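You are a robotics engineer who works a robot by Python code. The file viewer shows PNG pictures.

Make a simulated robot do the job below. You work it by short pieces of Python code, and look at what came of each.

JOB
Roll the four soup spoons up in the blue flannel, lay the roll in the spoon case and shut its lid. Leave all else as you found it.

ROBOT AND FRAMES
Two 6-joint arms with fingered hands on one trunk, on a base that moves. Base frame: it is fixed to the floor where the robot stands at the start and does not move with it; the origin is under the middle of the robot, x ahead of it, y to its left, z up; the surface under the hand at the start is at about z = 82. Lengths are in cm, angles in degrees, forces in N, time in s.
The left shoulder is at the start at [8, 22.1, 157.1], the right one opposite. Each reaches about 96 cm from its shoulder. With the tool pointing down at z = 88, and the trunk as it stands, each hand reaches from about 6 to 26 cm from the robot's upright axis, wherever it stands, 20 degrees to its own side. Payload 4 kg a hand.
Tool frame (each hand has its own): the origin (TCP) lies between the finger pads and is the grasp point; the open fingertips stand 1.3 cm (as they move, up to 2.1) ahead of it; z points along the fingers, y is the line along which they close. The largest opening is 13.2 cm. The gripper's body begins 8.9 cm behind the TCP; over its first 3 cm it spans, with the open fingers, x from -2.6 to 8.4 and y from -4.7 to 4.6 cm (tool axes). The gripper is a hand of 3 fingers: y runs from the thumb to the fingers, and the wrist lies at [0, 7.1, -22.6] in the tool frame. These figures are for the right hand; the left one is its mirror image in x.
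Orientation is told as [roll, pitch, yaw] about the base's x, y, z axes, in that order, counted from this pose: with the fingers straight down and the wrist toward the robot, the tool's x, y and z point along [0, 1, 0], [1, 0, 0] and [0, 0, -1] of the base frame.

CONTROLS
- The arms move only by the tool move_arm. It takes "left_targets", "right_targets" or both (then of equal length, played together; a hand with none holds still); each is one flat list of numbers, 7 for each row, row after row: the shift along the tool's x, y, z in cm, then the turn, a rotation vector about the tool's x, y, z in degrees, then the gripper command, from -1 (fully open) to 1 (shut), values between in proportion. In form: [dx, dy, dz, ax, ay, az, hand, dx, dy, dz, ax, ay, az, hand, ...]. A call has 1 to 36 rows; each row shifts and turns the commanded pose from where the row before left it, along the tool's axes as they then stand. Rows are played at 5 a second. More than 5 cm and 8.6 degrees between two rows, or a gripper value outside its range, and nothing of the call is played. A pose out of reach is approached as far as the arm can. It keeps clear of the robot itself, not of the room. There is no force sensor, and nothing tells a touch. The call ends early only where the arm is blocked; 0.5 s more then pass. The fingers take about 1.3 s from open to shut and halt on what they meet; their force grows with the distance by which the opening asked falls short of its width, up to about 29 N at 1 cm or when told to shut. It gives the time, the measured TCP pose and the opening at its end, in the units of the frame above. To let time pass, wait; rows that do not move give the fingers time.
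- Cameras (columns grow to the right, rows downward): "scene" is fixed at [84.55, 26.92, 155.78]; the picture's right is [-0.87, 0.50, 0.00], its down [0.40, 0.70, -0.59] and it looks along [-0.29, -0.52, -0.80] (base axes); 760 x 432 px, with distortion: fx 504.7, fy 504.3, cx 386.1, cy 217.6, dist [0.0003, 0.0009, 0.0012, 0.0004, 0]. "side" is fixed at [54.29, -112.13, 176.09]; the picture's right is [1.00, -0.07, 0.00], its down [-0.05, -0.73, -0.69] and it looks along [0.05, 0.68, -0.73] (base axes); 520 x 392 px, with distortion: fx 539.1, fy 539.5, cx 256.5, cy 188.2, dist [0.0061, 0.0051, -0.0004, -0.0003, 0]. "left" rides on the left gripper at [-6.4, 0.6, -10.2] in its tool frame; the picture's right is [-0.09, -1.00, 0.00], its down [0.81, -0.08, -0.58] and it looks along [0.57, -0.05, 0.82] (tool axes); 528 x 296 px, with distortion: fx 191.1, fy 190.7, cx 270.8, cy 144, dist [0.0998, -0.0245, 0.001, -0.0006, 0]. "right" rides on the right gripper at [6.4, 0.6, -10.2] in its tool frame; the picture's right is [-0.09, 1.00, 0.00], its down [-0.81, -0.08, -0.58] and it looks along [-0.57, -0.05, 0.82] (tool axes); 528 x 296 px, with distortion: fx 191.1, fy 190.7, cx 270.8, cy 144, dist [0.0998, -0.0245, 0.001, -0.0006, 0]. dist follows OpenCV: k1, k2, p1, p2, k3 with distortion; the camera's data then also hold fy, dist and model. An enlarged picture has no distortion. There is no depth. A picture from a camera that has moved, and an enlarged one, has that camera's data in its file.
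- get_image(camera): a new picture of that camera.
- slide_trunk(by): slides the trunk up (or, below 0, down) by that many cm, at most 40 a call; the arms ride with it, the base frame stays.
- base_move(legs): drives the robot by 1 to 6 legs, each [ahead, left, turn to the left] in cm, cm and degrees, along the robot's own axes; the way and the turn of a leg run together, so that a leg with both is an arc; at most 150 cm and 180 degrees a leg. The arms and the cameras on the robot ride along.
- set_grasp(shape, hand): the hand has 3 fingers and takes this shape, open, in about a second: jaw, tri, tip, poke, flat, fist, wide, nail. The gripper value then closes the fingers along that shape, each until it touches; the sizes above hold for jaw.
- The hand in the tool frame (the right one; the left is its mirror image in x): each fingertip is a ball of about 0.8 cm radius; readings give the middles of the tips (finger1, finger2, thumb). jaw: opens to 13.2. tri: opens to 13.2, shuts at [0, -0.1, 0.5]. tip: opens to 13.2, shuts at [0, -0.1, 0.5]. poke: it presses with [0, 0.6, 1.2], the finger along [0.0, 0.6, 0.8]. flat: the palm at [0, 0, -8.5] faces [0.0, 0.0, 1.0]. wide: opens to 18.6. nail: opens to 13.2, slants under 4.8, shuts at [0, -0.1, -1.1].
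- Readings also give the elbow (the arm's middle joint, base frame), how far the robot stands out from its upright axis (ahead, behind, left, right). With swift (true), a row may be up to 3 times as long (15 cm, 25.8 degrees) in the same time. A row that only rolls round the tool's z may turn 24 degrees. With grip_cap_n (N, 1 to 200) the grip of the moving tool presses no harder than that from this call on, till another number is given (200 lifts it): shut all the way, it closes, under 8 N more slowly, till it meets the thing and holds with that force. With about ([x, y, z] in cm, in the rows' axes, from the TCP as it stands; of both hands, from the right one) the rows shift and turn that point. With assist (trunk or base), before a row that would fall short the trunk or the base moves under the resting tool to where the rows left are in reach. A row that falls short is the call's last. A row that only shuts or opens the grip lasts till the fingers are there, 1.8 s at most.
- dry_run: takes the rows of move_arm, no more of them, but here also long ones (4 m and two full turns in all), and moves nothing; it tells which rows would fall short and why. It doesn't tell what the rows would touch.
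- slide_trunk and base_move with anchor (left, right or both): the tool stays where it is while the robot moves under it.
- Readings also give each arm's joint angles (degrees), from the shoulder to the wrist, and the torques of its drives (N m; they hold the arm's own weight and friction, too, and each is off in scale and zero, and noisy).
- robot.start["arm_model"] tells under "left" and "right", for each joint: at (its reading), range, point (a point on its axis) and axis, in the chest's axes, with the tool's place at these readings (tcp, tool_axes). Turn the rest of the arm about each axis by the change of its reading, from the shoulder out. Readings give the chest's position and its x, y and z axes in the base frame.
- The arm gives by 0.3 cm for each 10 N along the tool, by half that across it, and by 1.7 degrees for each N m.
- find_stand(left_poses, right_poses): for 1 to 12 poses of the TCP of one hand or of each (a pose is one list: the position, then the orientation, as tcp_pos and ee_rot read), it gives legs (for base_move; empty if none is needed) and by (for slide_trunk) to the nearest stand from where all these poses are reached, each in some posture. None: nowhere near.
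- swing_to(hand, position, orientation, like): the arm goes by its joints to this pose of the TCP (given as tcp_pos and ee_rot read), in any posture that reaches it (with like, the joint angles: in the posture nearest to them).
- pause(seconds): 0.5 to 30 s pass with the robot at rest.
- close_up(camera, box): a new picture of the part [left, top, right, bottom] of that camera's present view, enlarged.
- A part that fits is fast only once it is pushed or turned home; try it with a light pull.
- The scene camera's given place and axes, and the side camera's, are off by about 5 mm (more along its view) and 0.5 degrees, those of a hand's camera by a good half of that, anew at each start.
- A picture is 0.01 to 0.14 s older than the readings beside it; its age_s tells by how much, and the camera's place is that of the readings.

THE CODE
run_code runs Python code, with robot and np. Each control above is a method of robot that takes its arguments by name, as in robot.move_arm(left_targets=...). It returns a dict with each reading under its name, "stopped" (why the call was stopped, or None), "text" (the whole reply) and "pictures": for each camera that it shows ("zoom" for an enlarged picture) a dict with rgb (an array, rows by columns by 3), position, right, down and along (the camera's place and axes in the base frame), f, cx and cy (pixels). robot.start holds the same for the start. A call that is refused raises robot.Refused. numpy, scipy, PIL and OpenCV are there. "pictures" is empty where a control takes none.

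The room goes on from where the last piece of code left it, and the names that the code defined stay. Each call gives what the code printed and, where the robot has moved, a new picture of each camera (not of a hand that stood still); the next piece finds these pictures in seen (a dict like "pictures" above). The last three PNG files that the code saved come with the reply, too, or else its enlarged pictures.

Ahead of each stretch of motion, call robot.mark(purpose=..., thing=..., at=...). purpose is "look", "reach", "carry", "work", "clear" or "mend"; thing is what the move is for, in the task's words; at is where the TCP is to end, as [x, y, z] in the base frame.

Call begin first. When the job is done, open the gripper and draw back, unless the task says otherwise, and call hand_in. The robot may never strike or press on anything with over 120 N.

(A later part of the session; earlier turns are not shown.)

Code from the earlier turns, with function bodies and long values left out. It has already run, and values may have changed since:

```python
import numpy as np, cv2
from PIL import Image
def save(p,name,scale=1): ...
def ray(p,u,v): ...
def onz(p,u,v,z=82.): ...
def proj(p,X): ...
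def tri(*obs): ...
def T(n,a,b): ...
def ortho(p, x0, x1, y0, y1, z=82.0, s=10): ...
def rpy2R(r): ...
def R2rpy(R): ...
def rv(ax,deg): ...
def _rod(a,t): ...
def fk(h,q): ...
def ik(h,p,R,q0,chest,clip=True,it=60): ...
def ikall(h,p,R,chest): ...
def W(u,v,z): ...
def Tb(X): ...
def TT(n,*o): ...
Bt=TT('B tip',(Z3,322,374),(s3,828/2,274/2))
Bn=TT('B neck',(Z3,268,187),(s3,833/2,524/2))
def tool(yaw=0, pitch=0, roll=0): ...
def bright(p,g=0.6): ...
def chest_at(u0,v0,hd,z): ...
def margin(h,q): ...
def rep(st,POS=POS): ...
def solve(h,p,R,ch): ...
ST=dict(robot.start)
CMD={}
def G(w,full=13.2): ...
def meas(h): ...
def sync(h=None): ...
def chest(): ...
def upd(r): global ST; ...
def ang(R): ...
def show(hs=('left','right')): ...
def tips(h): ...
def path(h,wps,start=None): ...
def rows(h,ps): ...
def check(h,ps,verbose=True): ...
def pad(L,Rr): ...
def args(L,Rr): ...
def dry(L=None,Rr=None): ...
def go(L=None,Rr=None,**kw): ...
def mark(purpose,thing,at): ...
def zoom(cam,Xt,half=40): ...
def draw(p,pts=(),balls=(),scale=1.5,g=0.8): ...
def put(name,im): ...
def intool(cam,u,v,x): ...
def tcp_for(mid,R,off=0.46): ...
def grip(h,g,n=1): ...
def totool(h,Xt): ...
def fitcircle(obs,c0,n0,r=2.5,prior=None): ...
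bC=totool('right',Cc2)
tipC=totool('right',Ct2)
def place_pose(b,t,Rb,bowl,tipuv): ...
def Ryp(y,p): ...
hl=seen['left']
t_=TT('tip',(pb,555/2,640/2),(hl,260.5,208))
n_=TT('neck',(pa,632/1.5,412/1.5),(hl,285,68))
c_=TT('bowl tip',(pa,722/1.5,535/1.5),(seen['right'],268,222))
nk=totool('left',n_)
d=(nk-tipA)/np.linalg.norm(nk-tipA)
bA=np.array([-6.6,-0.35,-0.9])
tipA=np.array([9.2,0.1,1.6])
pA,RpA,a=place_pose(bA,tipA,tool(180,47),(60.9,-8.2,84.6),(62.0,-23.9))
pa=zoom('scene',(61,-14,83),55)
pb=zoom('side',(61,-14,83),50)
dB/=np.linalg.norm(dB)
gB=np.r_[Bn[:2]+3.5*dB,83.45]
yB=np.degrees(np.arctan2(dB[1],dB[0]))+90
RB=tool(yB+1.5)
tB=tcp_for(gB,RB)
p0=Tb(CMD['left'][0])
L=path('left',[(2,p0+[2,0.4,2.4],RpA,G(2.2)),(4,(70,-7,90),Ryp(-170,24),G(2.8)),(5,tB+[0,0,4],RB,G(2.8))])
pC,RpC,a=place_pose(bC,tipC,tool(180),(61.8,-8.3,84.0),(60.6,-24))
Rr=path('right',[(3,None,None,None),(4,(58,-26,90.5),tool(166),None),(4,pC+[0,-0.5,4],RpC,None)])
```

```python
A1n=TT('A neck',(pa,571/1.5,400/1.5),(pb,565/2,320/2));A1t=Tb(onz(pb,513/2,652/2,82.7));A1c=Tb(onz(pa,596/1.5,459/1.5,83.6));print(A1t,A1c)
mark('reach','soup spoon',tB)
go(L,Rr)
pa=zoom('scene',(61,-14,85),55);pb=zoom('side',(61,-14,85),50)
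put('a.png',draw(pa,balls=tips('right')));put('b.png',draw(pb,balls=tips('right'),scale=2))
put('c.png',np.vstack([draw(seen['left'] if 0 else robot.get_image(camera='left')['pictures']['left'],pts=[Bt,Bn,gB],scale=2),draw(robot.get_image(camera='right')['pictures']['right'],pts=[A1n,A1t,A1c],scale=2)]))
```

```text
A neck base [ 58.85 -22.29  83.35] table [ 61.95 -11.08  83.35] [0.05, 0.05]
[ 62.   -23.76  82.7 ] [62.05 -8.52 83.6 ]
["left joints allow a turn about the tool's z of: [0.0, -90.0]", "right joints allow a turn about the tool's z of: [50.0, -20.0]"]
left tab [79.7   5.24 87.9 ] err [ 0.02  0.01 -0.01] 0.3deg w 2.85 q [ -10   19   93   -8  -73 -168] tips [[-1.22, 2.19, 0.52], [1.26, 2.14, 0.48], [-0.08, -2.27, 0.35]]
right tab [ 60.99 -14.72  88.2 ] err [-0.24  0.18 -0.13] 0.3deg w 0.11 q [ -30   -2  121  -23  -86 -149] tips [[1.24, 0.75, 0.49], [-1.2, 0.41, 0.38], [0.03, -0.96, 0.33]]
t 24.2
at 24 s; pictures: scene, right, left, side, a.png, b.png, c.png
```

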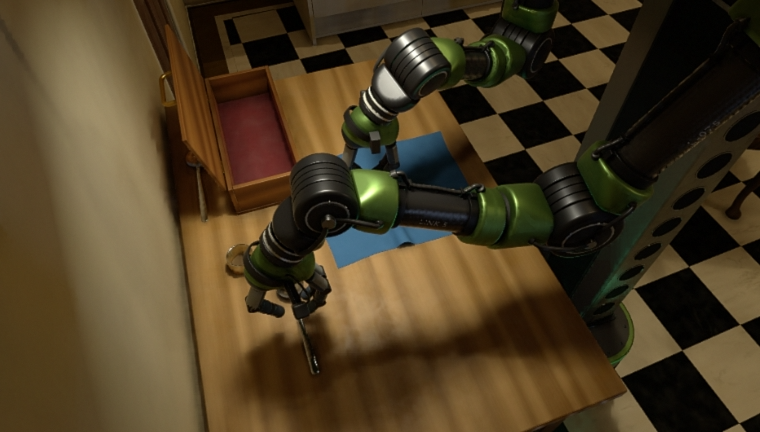

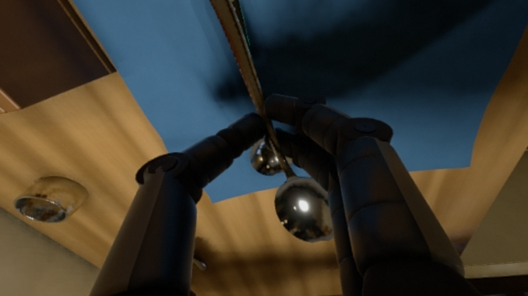

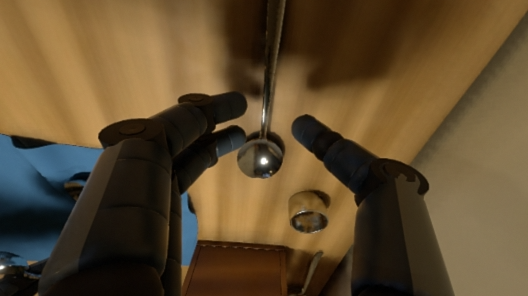

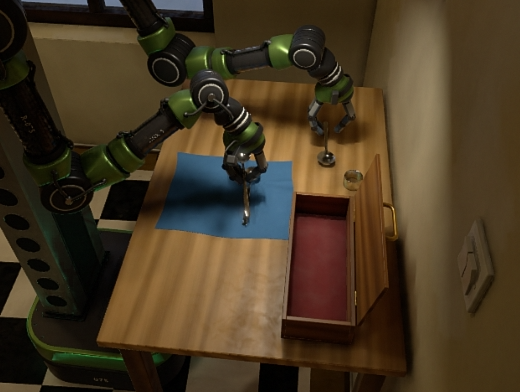

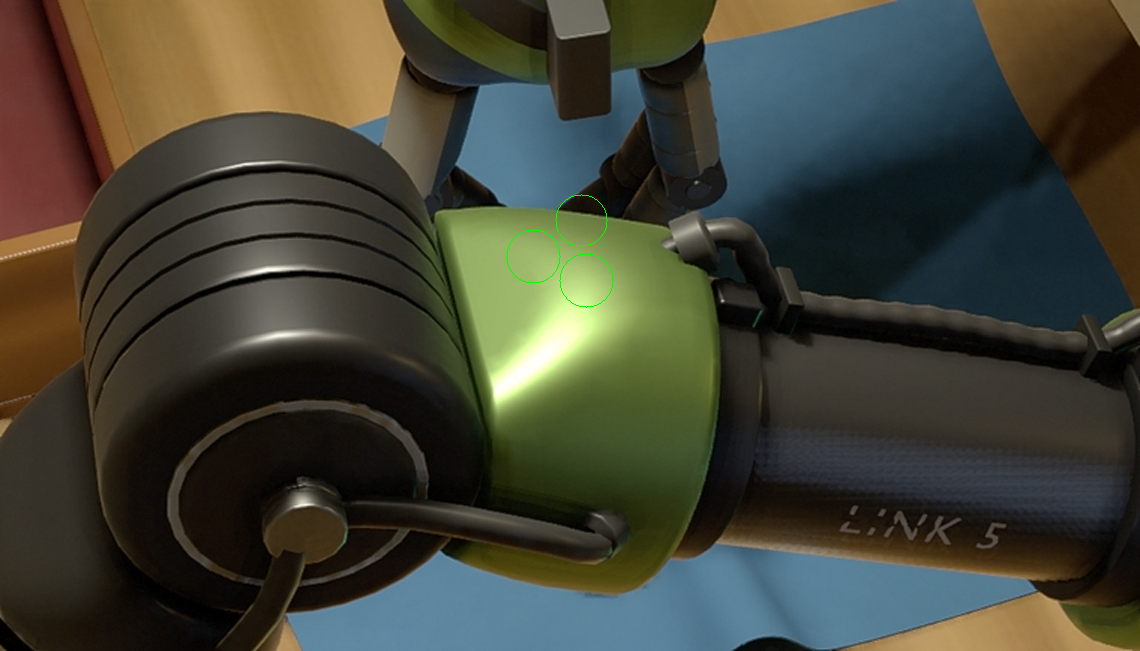

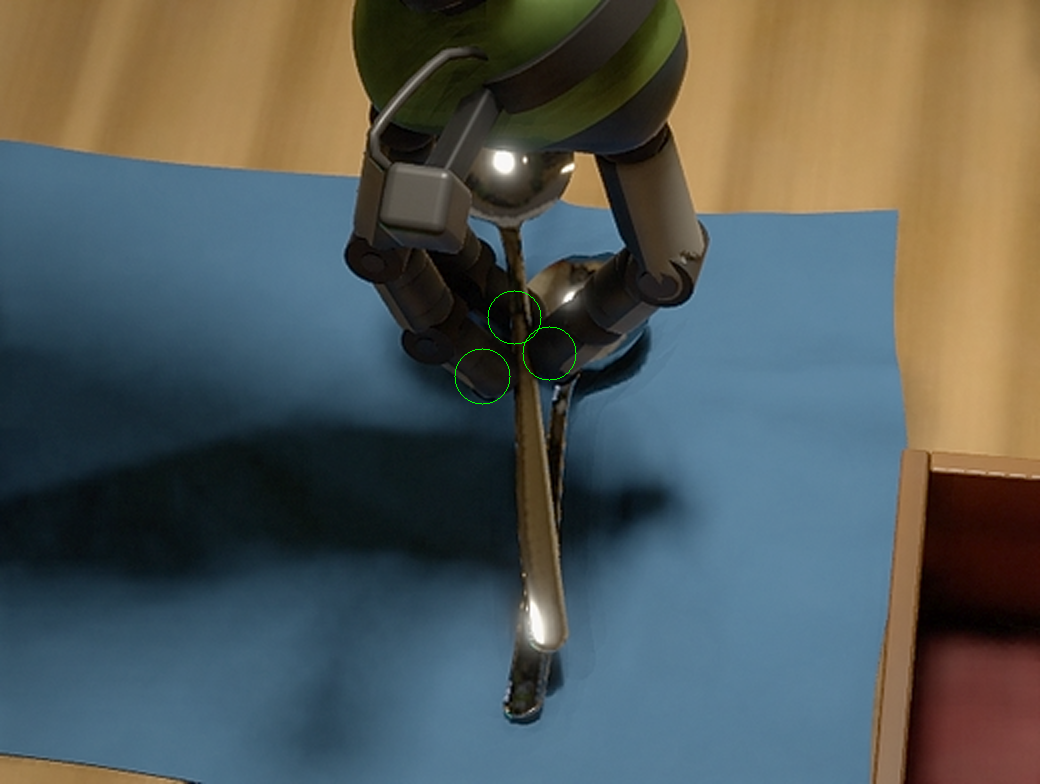

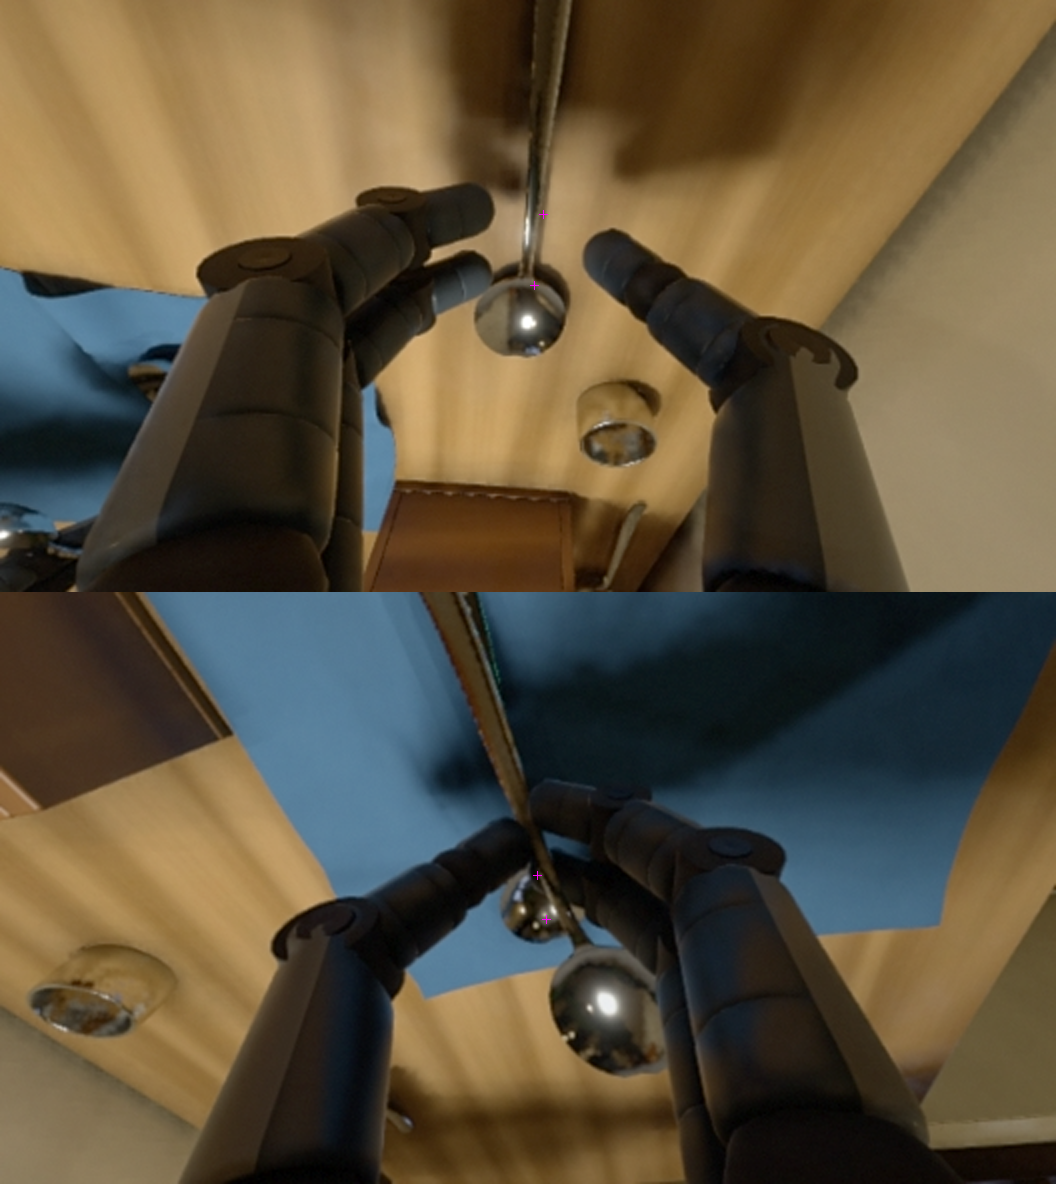

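```python
hr=robot.get_image(camera='right')['pictures']['right'];hl=robot.get_image(camera='left')['pictures']['left']
n_=TT('C neck',(pb,510/2,226/2),(hr,580/2,353/2))
print(totool('right',n_))
o,r_=ray(pb,550/2,650/2)
for z in np.arange(84,88,0.5):
    X=Tb(o+r_*(z-o[2])/r_[2]);print(z,X,round(np.linalg.norm(X-n_),2),totool('right',X),proj(hr,W(*X))[0]*2)
print('A tip',Tb(onz(pb,523/2,720/2,82.7)),'A neck',Tb(onz(pb,568/2,380/2,83.4)),'A bowl',Tb(onz(hr,533/2,(908-592)/2,83.6)))
print('C bowl by left cam',TT('Cb',(hl,10,261),(hr,611/2,(1010-592)/2)))
print('B by hand',Tb(onz(hl,527/2,278/2,83.5)),Tb(onz(hl,546/2,60/2,82.6)))
Image.fromarray(np.hstack([ortho(seen['scene'],35,80,-35,5,s=14),ortho(seen['side'],35,80,-35,5,s=14)])).save('a.png')
```

```text
C neck base [ 57.19 -22.14  88.95] table [ 60.28 -11.24  88.95] [0.26, 0.26]
[-3.37  1.11 -0.76]
84.0 [ 62.97 -22.9   84.  ] 12.95 [ 7.87 -2.92  4.24] [406.64 -46.59]
84.5 [ 63.03 -23.32  84.5 ] 13.16 [ 8.28 -3.03  3.74] [391.85 -70.68]
85.0 [ 63.08 -23.74  85.  ] 13.4 [ 8.69 -3.14  3.24] [374.99 -98.11]
85.5 [ 63.14 -24.16  85.5 ] 13.67 [ 9.1  -3.25  2.74] [ 355.64 -129.48]
86.0 [ 63.2  -24.58  86.  ] 13.97 [ 9.52 -3.35  2.24] [ 333.35 -165.44]
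86.5 [ 63.26 -25.    86.5 ] 14.29 [ 9.93 -3.46  1.75] [ 307.66 -206.62]
87.0 [ 63.32 -25.42  87.  ] 14.63 [10.34 -3.57  1.25] [ 278.24 -253.22]
87.5 [ 63.38 -25.84  87.5 ] 14.99 [10.75 -3.68  0.75] [ 245.4 -304.2]
A tip [ 62.38 -24.49  82.7 ] A neck [ 62.06 -11.65  83.4 ] A bowl [62.51 -9.3  83.6 ]
Cb base [ 57.13 -19.92  89.51] table [59.82 -9.07 89.51] [0.31, 0.31]
C bowl by left cam [59.82 -9.07 89.51]
B by hand [79.42  2.04 83.5 ] [79.03 10.31 82.6 ]
at 24 s; pictures: a.png
```

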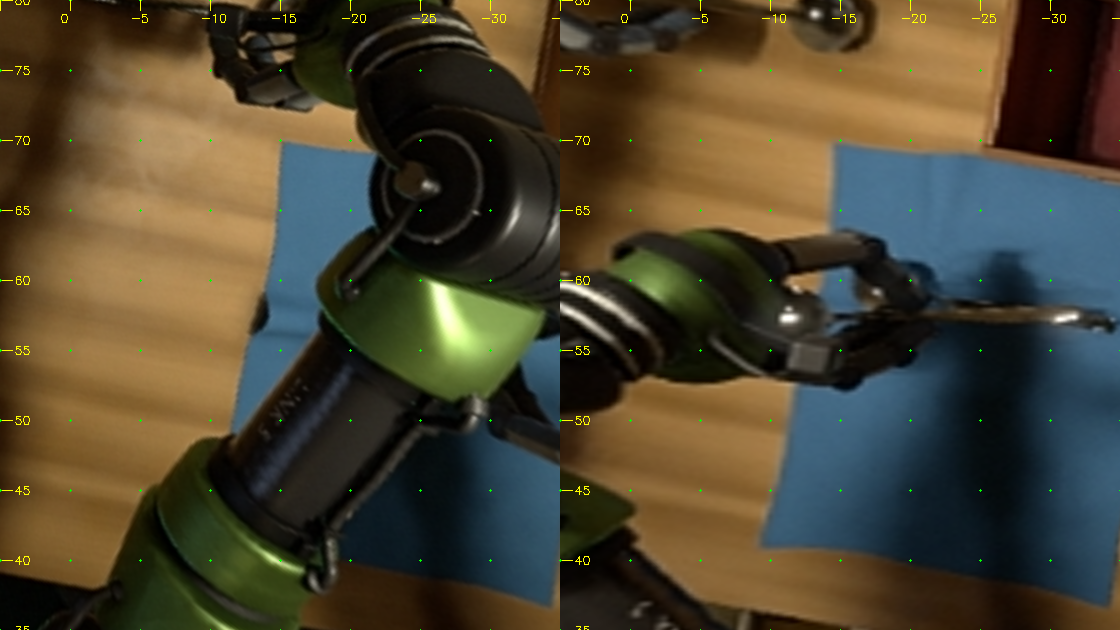

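```python
bC=np.array([-5.55,1.85,-1.45]);tipC=np.array([8.3,-3.0,3.7])
Rn=meas('right')[1];d0=Rn@(tipC-bC);d0/=np.linalg.norm(d0)
d1=W(0.03,-1,-0.1);d1/=np.linalg.norm(d1)
# yaw first, then pitch about the horizontal cross axis
a=np.degrees(np.arctan2(d1[1],d1[0])-np.arctan2(d0[1],d0[0]));R1=rv([0,0,1],a)@Rn;d0=R1@(tipC-bC);d0/=np.linalg.norm(d0)
ax=np.cross(d0,d1);RpC=rv(ax,np.degrees(np.arcsin(np.linalg.norm(ax))))@R1
pC=np.array([62.1,-9.0,85.3])-Tb(RpC@bC);print(a,pC,[pC+Tb(RpC@np.array(t)) for t in ST['right_fingertips']])
CMD['right']=(*meas('right'),1.)
Rr=path('right',[(3,pC+[0,0,1.0],RpC,None),(2,pC,RpC,None)])
gB=np.array([79.62,5.2,83.42]);RB=tool(yB+1);tB=tcp_for(gB,RB)
L=path('left',[(5,tB,RB,G(2.4))])
dry(L,Rr)
```

```text
-10.813769344900514 [ 62.19 -15.03  85.27] [array([ 61.11, -16.07,  85.01]), array([ 62.17, -13.88,  84.6 ]), array([ 63.1 , -15.41,  85.03])]
left 5 rows; max step 0.8 cm 0.1 deg ik err 0.01 margins [ 97  84  56 155  43   5] end q [ -10   18   88   -9  -67 -167]
right 5 rows; max step 0.9 cm 5.7 deg ik err 0.00 margins [ 71  66  30 123  24  26] end q [ -36    3  108  -41  -89 -139]
every row is in reach
left fingertips at the last pose, as now bent (base frame): [[77.4, -8.1, 83.3], [77.0, -10.5, 83.3], [81.7, -10.0, 83.4]]
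right fingertips at the last pose, as now bent (base frame): [[57.3, -27.1, 85.0], [58.7, -25.2, 84.6], [59.3, -26.8, 85.0]]
at 24 s; pictures: scene, side
```

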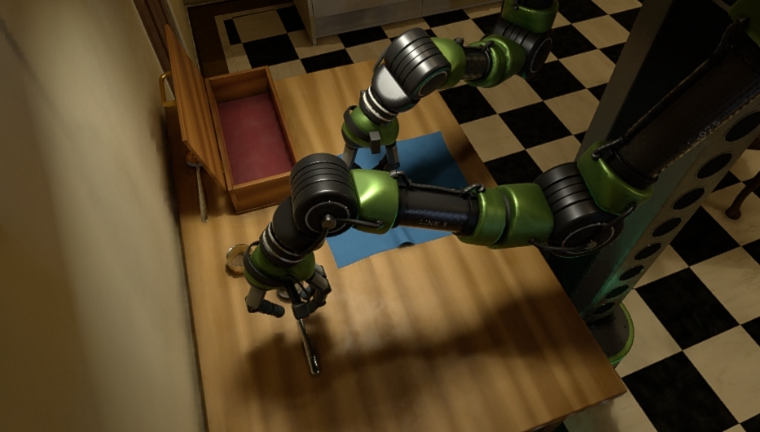

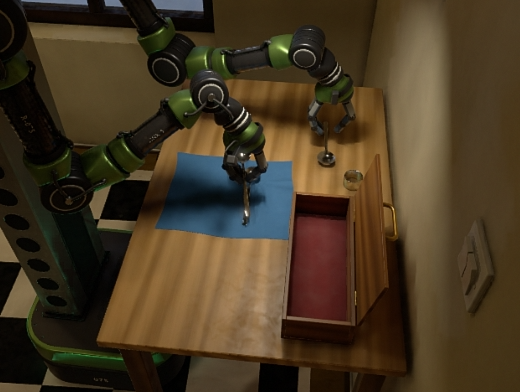

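```python
mark('carry','soup spoon',pC)
go(L,Rr)
pb=zoom('side',(62,-15,84),45)
put('b.png',draw(pb,balls=tips('right'),scale=2))
hr=robot.get_image(camera='right')['pictures']['right'];hl=robot.get_image(camera='left')['pictures']['left']
put('c.png',np.vstack([draw(hl,pts=[gB],scale=2),draw(hr,scale=2,g=0.6)]))
put('a.png',draw(zoom('side',gB,30),balls=tips('left'),scale=2))
```

```text
["left joints allow a turn about the tool's z of: [0.0, -100.0]", "right joints allow a turn about the tool's z of: [40.0, -30.0]"]
left tab [79.92  5.17 83.63] err [ 0.3  -0.03 -0.25] 0.3deg w 2.29 q [ -10   18   88   -8  -66 -167] tips [[-1.16, 1.98, 0.48], [1.18, 2.03, 0.56], [0.0, -2.14, 0.38]]
right tab [ 62.29 -15.02  85.22] err [ 0.09  0.01 -0.05] 0.2deg w 0.11 q [ -37    3  108  -42  -90 -139] tips [[1.24, 0.75, 0.49], [-1.2, 0.41, 0.38], [0.03, -0.96, 0.33]]
t 25.7
at 26 s; pictures: scene, right, left, side, b.png, c.png, a.png
```

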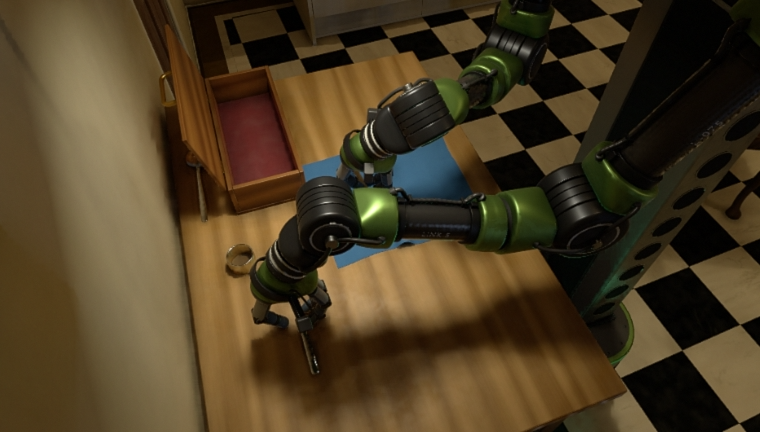

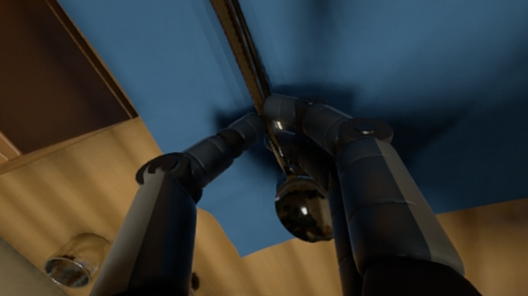

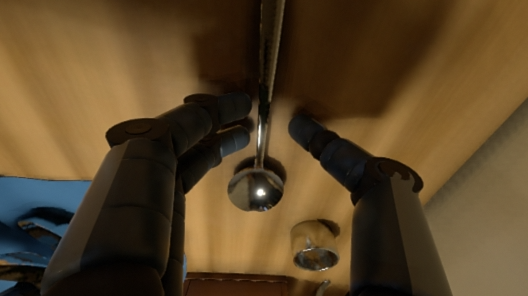

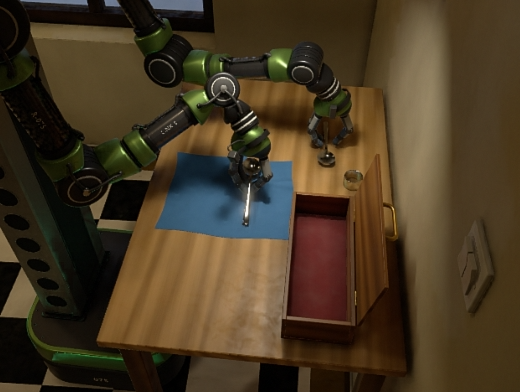

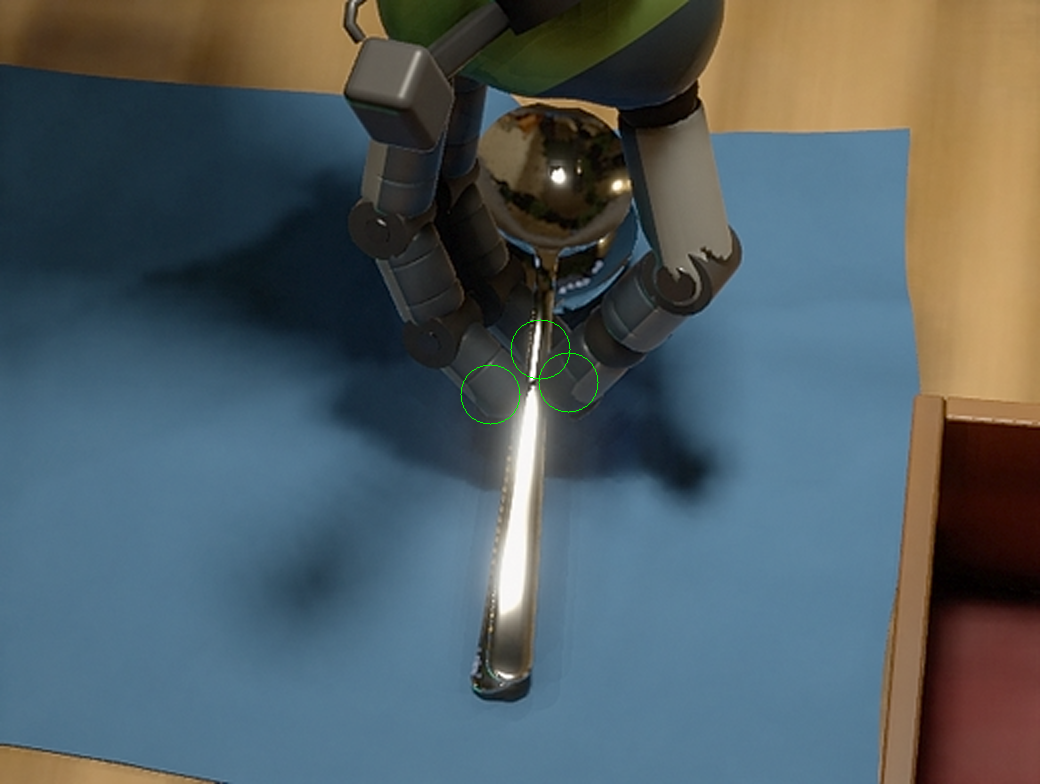

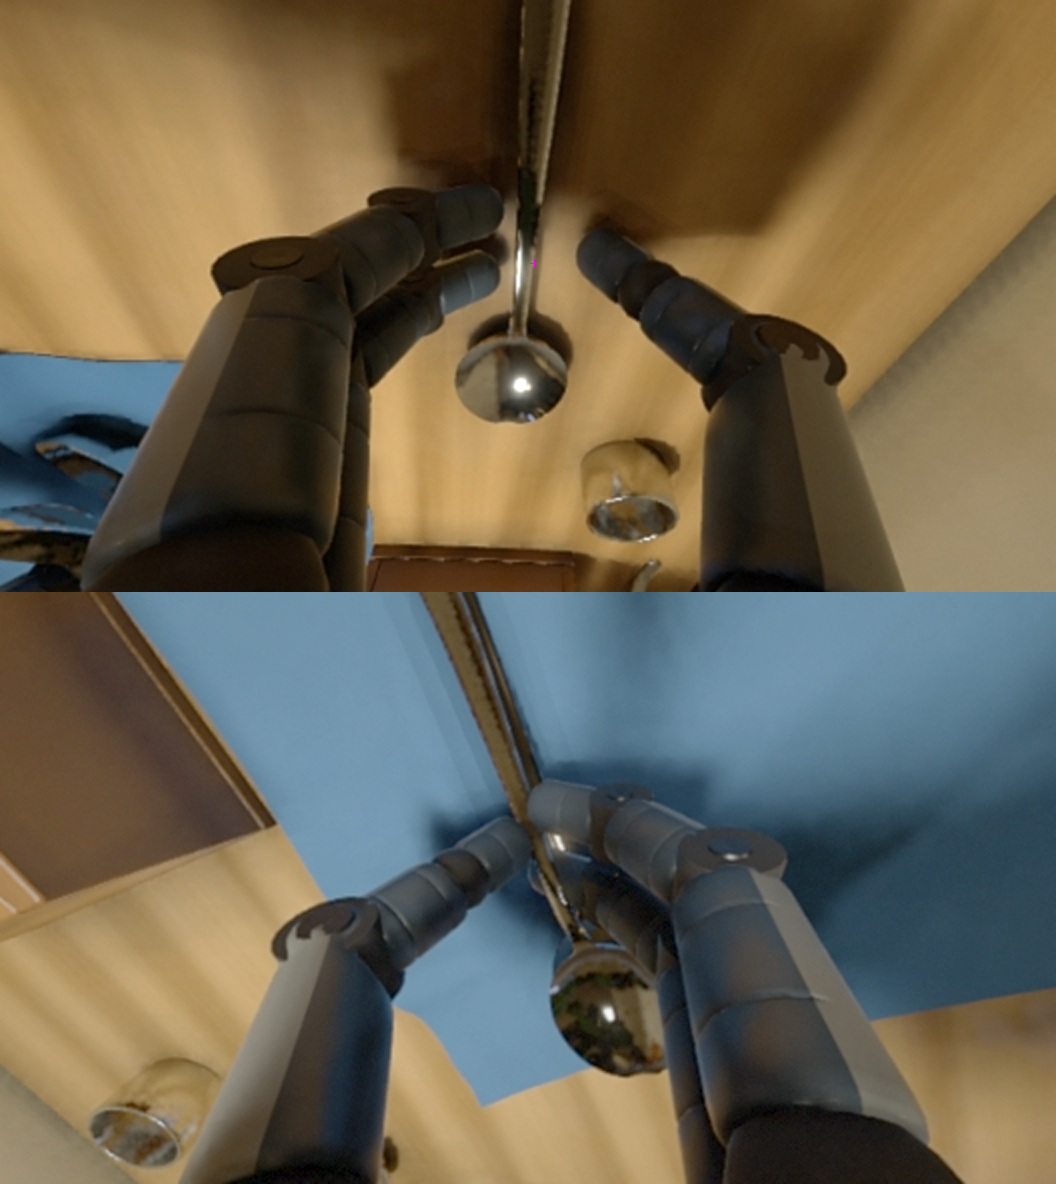

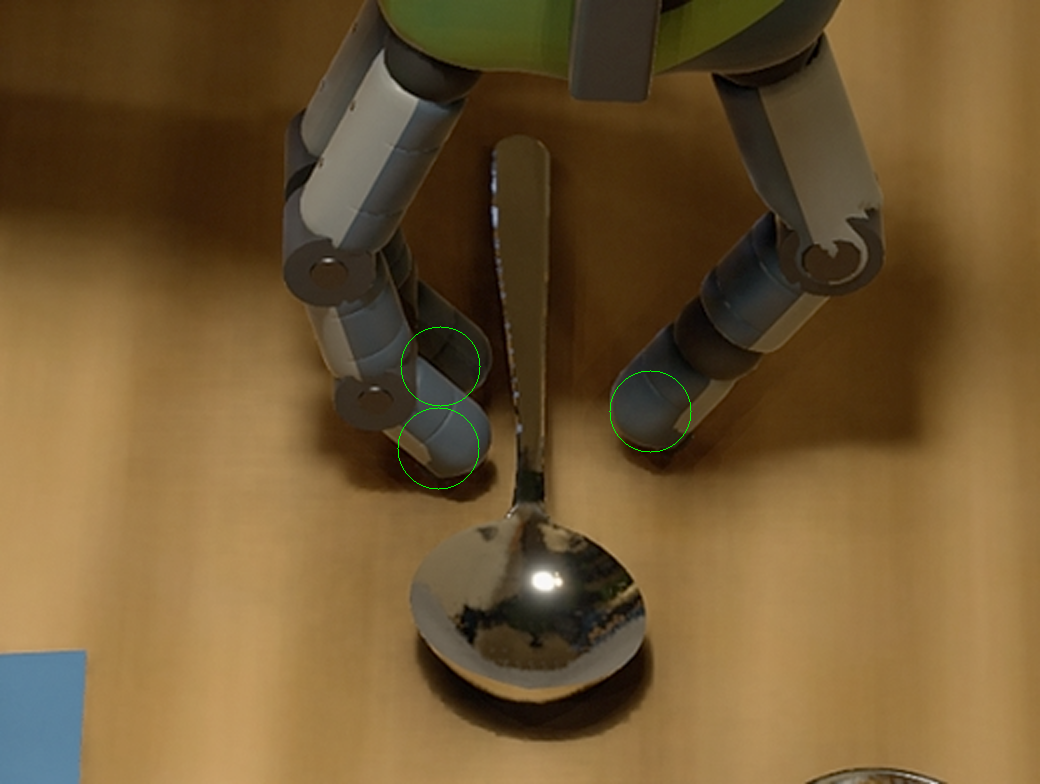

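```python
CMD['left']=(*meas('left'),G(2.4))
tB=np.array([79.6,4.45,84.12])
mark('clear','soup spoon',(54,-30,92))
Rr=path('right',[(3,None,None,G(2.6))]);L=path('left',[(3,tB,RB,None)])
go(L,Rr)
p1=Tb(CMD['right'][0])
Rr=path('right',[(2,p1+[0,0.2,3.2],None,None),(6,(52,-31,91),tool(155),G(4))])
L=path('left',[(2,None,None,1.),(6,None,None,1.)])
check('right',Rr)
go(L,Rr,grip_cap_n=10)
pb=zoom('side',(62,-15,84),45)
put('b.png',draw(pb,scale=2))
hl=robot.get_image(camera='left')['pictures']['left']
put('c.png',draw(hl,scale=2))
put('a.png',draw(zoom('side',gB,30),balls=tips('left'),scale=2))
```

```text
["left joints allow a turn about the tool's z of: [0.0, -100.0]", "right joints allow a turn about the tool's z of: [40.0, -30.0]"]
left tab [79.32  4.41 84.31] err [-0.28 -0.04  0.19] 0.4deg w 2.32 q [ -11   18   89   -9  -68 -166] tips [[-1.16, 1.98, 0.48], [1.18, 2.03, 0.56], [0.0, -2.14, 0.38]]
right tab [ 62.27 -15.11  85.32] err [ 0.08 -0.09  0.05] 0.1deg w 3.08 q [ -37    3  108  -42  -90 -139] tips [[1.3, 2.11, 0.5], [-1.21, 2.5, 0.42], [0.01, -2.21, 0.39]]
t 27.0
right 8 rows; max step 5.3 cm 2.6 deg ik err 0.01 margins [ 70  46   5 123  20  19] end q [  -7  -20  142  -20  -87 -153]
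Traceback (most recent call last):
  File "code28", line 11, in <module>
    go(L,Rr,grip_cap_n=10)
    ~~^^^^^^^^^^^^^^^^^^^^
  File "code9", line 60, in go
    r=upd(robot.move_arm(**args(L,Rr),**kw))
          ~~~~~~~~~~~~~~^^^^^^^^^^^^^^^^^^^
Refused: row 8 steps farther than a row can; nothing moved
at 27 s; pictures: scene, right, left, side
```

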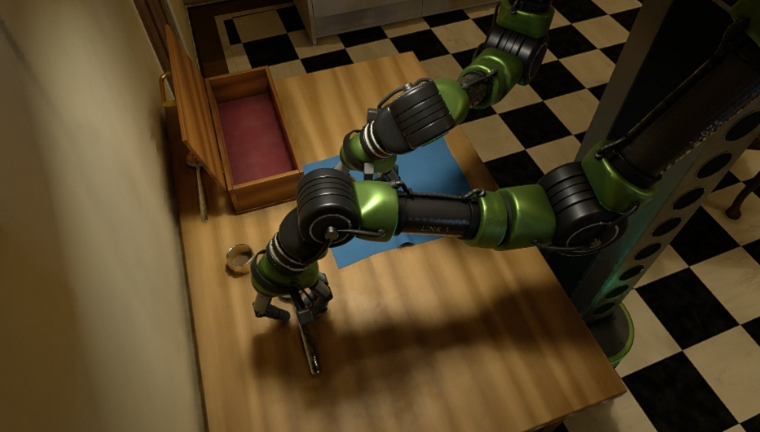

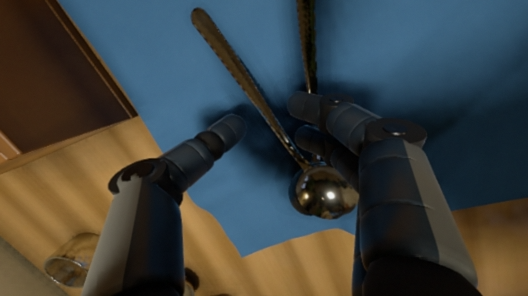

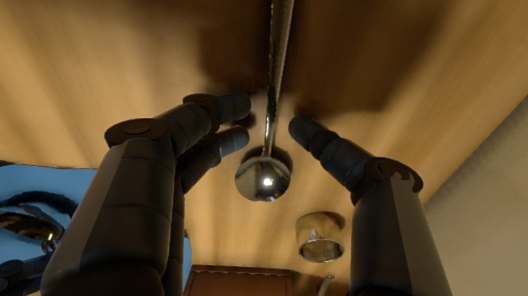

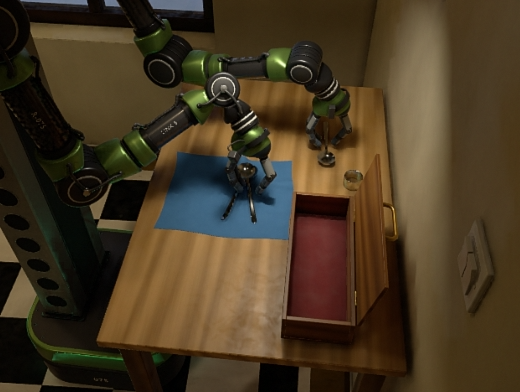

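```python
pb=zoom('side',(61,-15,84),45)
put('b.png',draw(pb,balls=tips('right'),scale=2,g=0.6))
hr=seen['right'];put('c.png',draw(hr,scale=2,g=0.55));put('a.png',draw(seen['left'],scale=2,g=0.55))
print(tips('right'))
```

```text
[[ 59.87 -15.82  84.96]
 [ 60.26 -13.36  84.45]
 [ 64.38 -15.86  85.11]]
at 28 s; pictures: b.png, c.png, a.png
```

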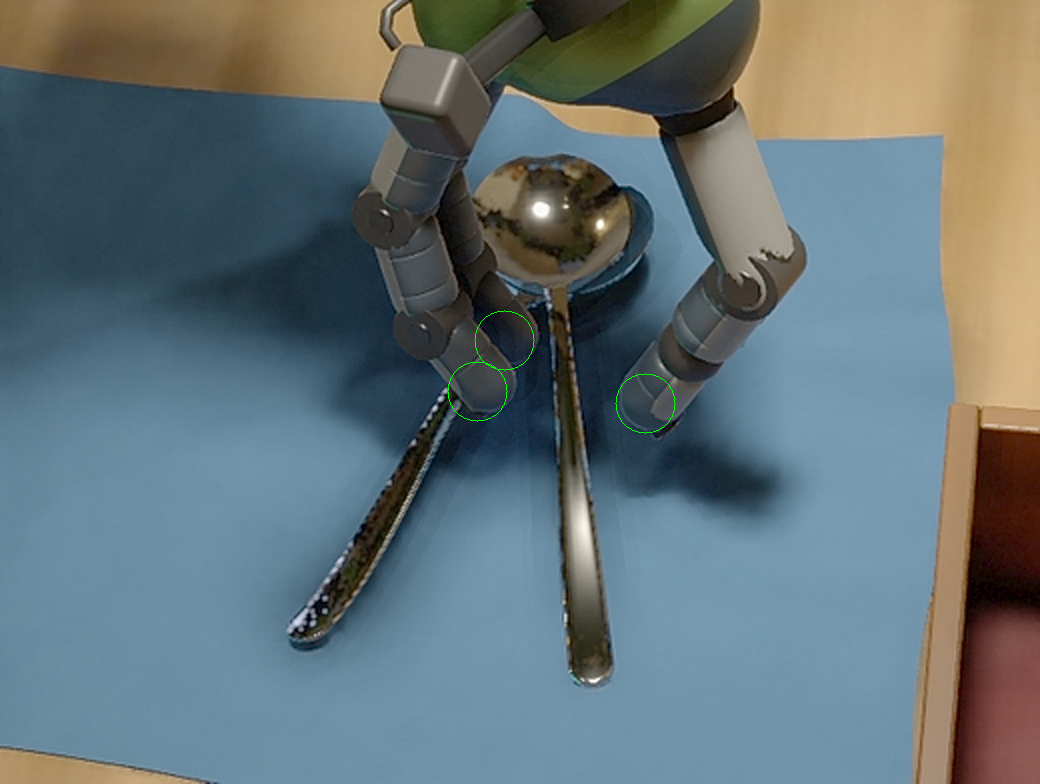

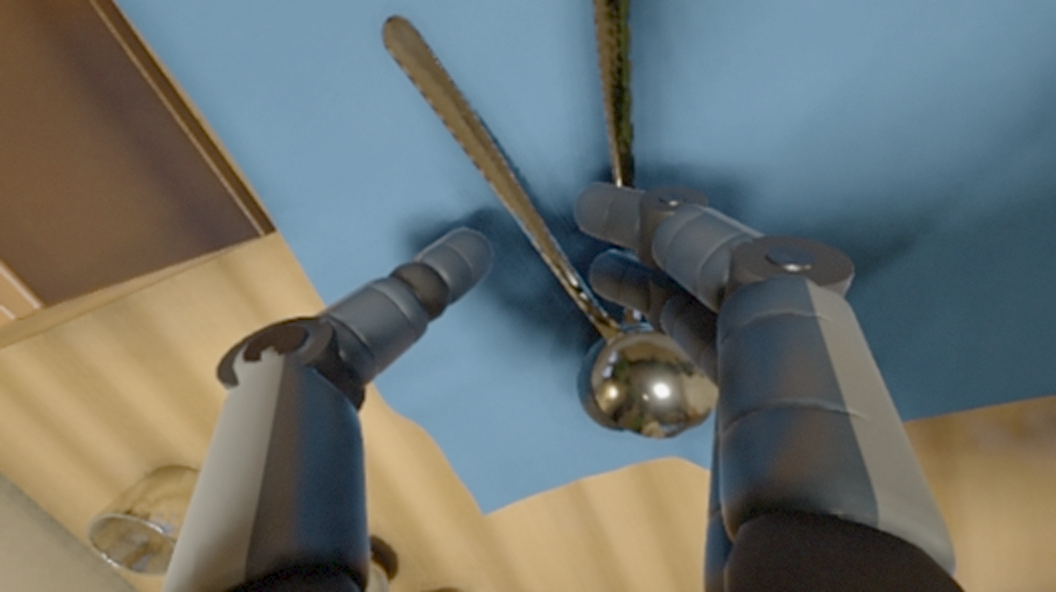

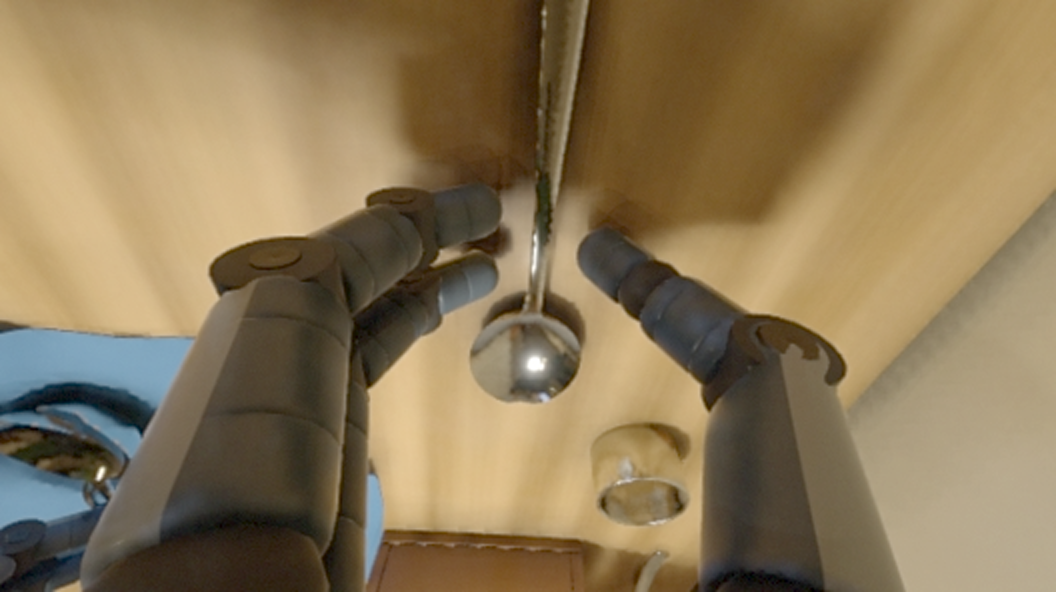

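```python
print('A tip',Tb(onz(pb,303/2,640/2,82.7)),'A mid',Tb(onz(pb,445/2,410/2,83.3)),'C tip',Tb(onz(pb,592/2,684/2,82.7)),'C neck',Tb(onz(pb,558/2,290/2,84)),'C bowl',Tb(onz(pb,552/2,222/2,84.1)))
TT('C tip',(pb,592/2,684/2),(hr,393/2,18/2));TT('C neck',(pb,558/2,290/2),(hr,612/2,335/2))
CMD['right']=(*meas('right'),G(2.6))
p1=Tb(CMD['right'][0])
Rr=path('right',[(2,p1+[-0.3,-0.3,1.2],tool(168,0,-4),G(3.2)),(3,(60.8,-16.8,85.6),tool(176),G(6.8)),(2,(60.8,-16.8,83.75),tool(177),G(6.8))])
dry(None,Rr)
```

```text
A tip [ 56.29 -23.04  82.7 ] A mid [ 58.87 -15.08  83.3 ] C tip [ 63.92 -23.63  82.7 ] C neck [ 61.42 -10.91  84.  ] C bowl [60.93 -8.4  84.1 ]
C tip base [ 58.55 -34.82  82.52] table [ 63.95 -23.46  82.52] [0.05, 0.05]
C neck base [ 58.09 -22.5   84.29] table [ 61.24 -11.43  84.29] [0.3, 0.3]
right 7 rows; max step 1.1 cm 5.6 deg ik err 0.02 margins [ 73  60  28 129  27  19] end q [ -26   -6  117  -18  -75 -152]
every row is in reach
right fingertips at the last pose, as now bent (base frame): [[54.4, -28.4, 83.2], [54.6, -25.9, 83.2], [58.9, -28.2, 83.3]]
at 28 s; pictures: scene, side
```

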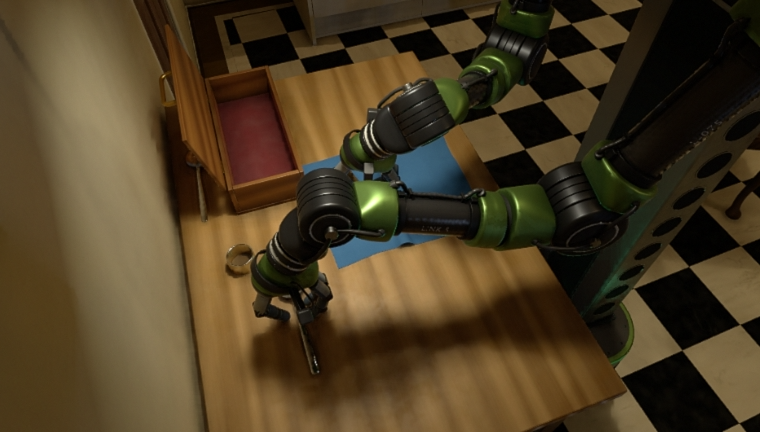

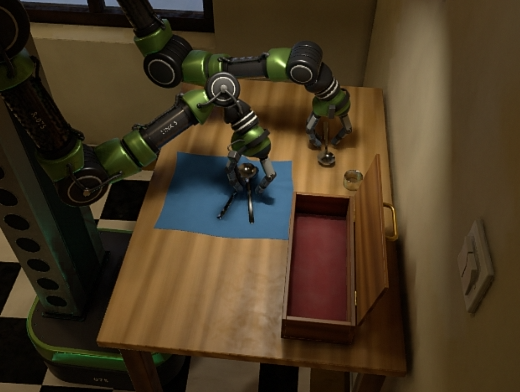

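```python
Rr=path('right',[(2,p1+[-0.3,-0.3,1.2],tool(168,0,-4),G(3.2)),(3,(60.4,-16.8,85.5),tool(176),G(6.8)),(2,(60.4,-16.8,83.8),tool(177),G(6.8)),(1,None,None,None),(7,(61.9,-16.8,83.8),tool(180),G(1.4))])
mark('mend','soup spoons',(61.9,-16.8,83.8))
go(None,Rr)
pb=zoom('side',(61,-15,84),45)
put('b.png',draw(pb,balls=tips('right'),scale=2,g=0.6))
hr=robot.get_image(camera='right')['pictures']['right'];put('c.png',draw(hr,scale=2,g=0.55))
```

```text
["right joints allow a turn about the tool's z of: [70.0, -10.0]"]
right tab [ 61.93 -16.73  83.62] err [ 0.03  0.07 -0.18] 0.5deg w 1.93 q [ -24   -5  116  -16  -74 -156] tips [[1.22, 1.69, 0.56], [-1.23, 1.63, 0.49], [-0.02, -1.79, 0.46]]
t 31.3
at 31 s; pictures: scene, right, side, b.png, c.png
```

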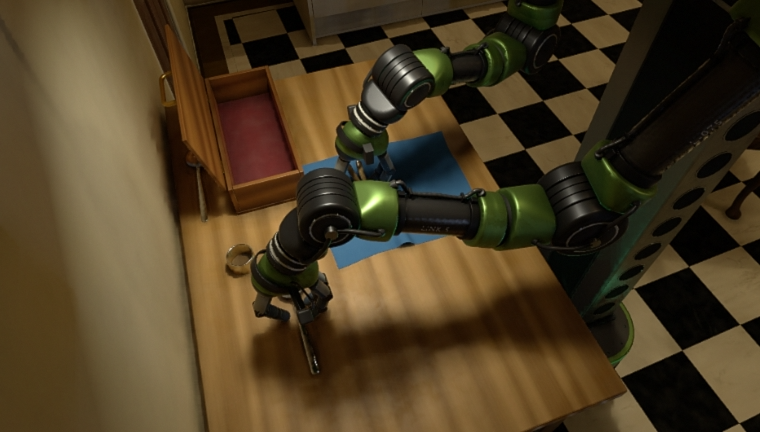

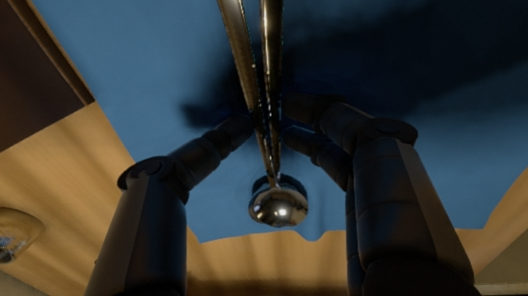

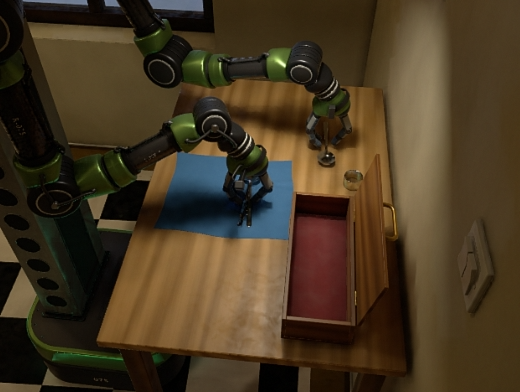

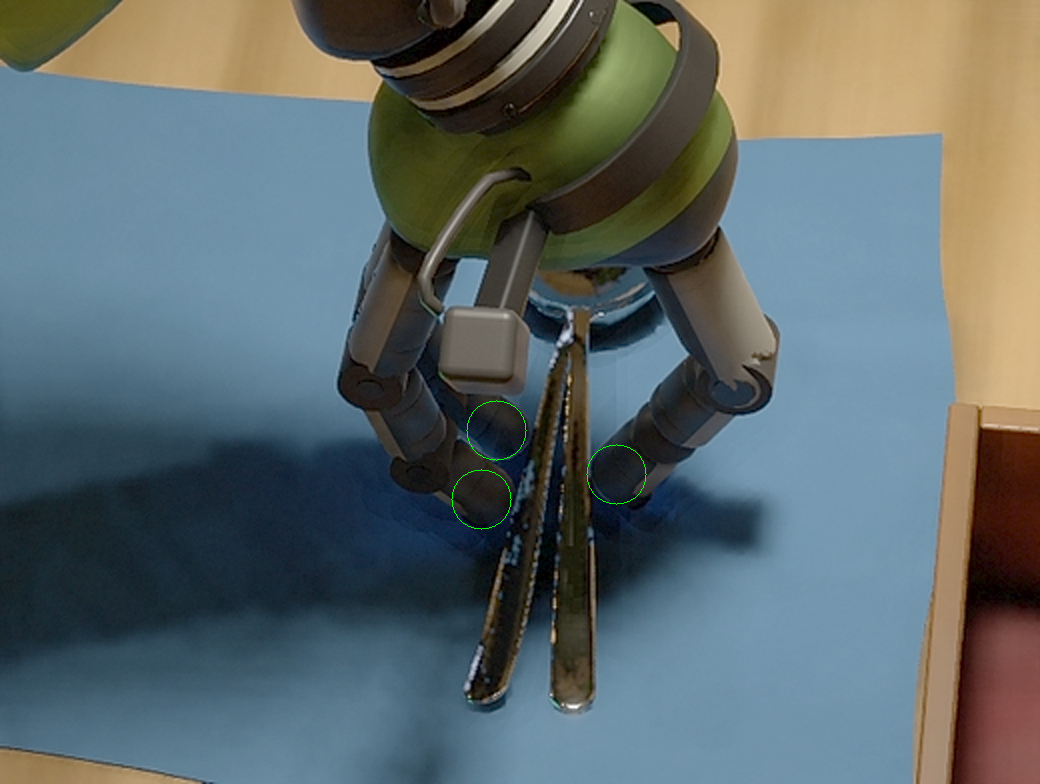

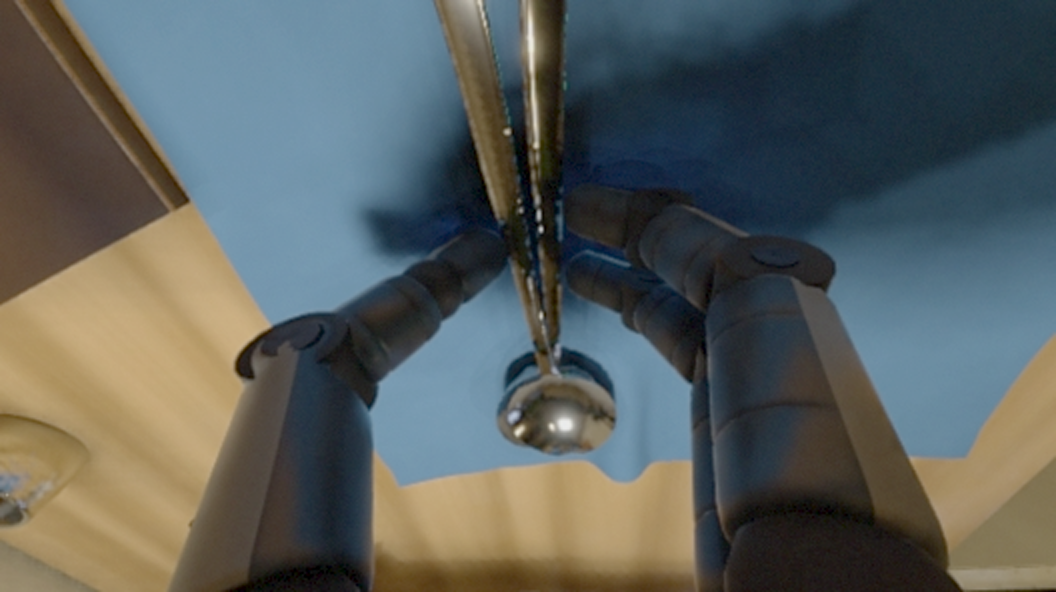

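```python
CMD['right']=(*meas('right'),G(1.4));p1=Tb(CMD['right'][0])
Rr=path('right',[(2,p1+[0,0,0.2],None,G(3.2)),(2,p1+[0,-0.6,3.6],None,None),(6,(55,-33,91),tool(158),G(4))])
CMD['left']=(*meas('left'),G(2.4))
L=path('left',[(3,(79.55,4.45,84.2),RB,None),(3,None,None,None),(3,None,None,1.),(1,None,None,None)])
check('right',Rr)
mark('reach','soup spoon',(79.55,4.45,84.2))
go(L,Rr,grip_cap_n=10)
pb=zoom('side',(62,-15,84),45)
put('b.png',draw(pb,scale=2,g=0.7))
hl=robot.get_image(camera='left')['pictures']['left']
put('c.png',draw(hl,scale=2))
pd=zoom('side',(79.6,6,83.5),30);put('a.png',draw(pd,balls=tips('left'),scale=2))
```

```text
right 10 rows; max step 4.5 cm 3.6 deg ik err 0.00 margins [ 83  51   9 146  28  11] end q [  -1  -15  138  -14  -86 -161]
["left joints allow a turn about the tool's z of: [0.0, -100.0]", "right joints allow a turn about the tool's z of: [50.0, -10.0]"]
left tab [79.64  4.48 84.08] err [ 0.09  0.03 -0.12] 0.5deg w 0.22 q [ -11   18   88   -9  -67 -167] tips [[-1.18, 0.85, 0.5], [1.27, 0.91, 0.52], [-0.04, -0.89, 0.42]]
right tab [ 55.1  -33.02  91.38] err [ 0.1  -0.02  0.38] 0.5deg w 3.94 q [  -1  -15  139  -15  -86 -161] tips [[1.26, 2.79, 0.47], [-1.21, 2.79, 0.49], [0.01, -2.94, 0.39]]
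t 34.1
at 34 s; pictures: scene, right, left, side, b.png, c.png, a.png
```

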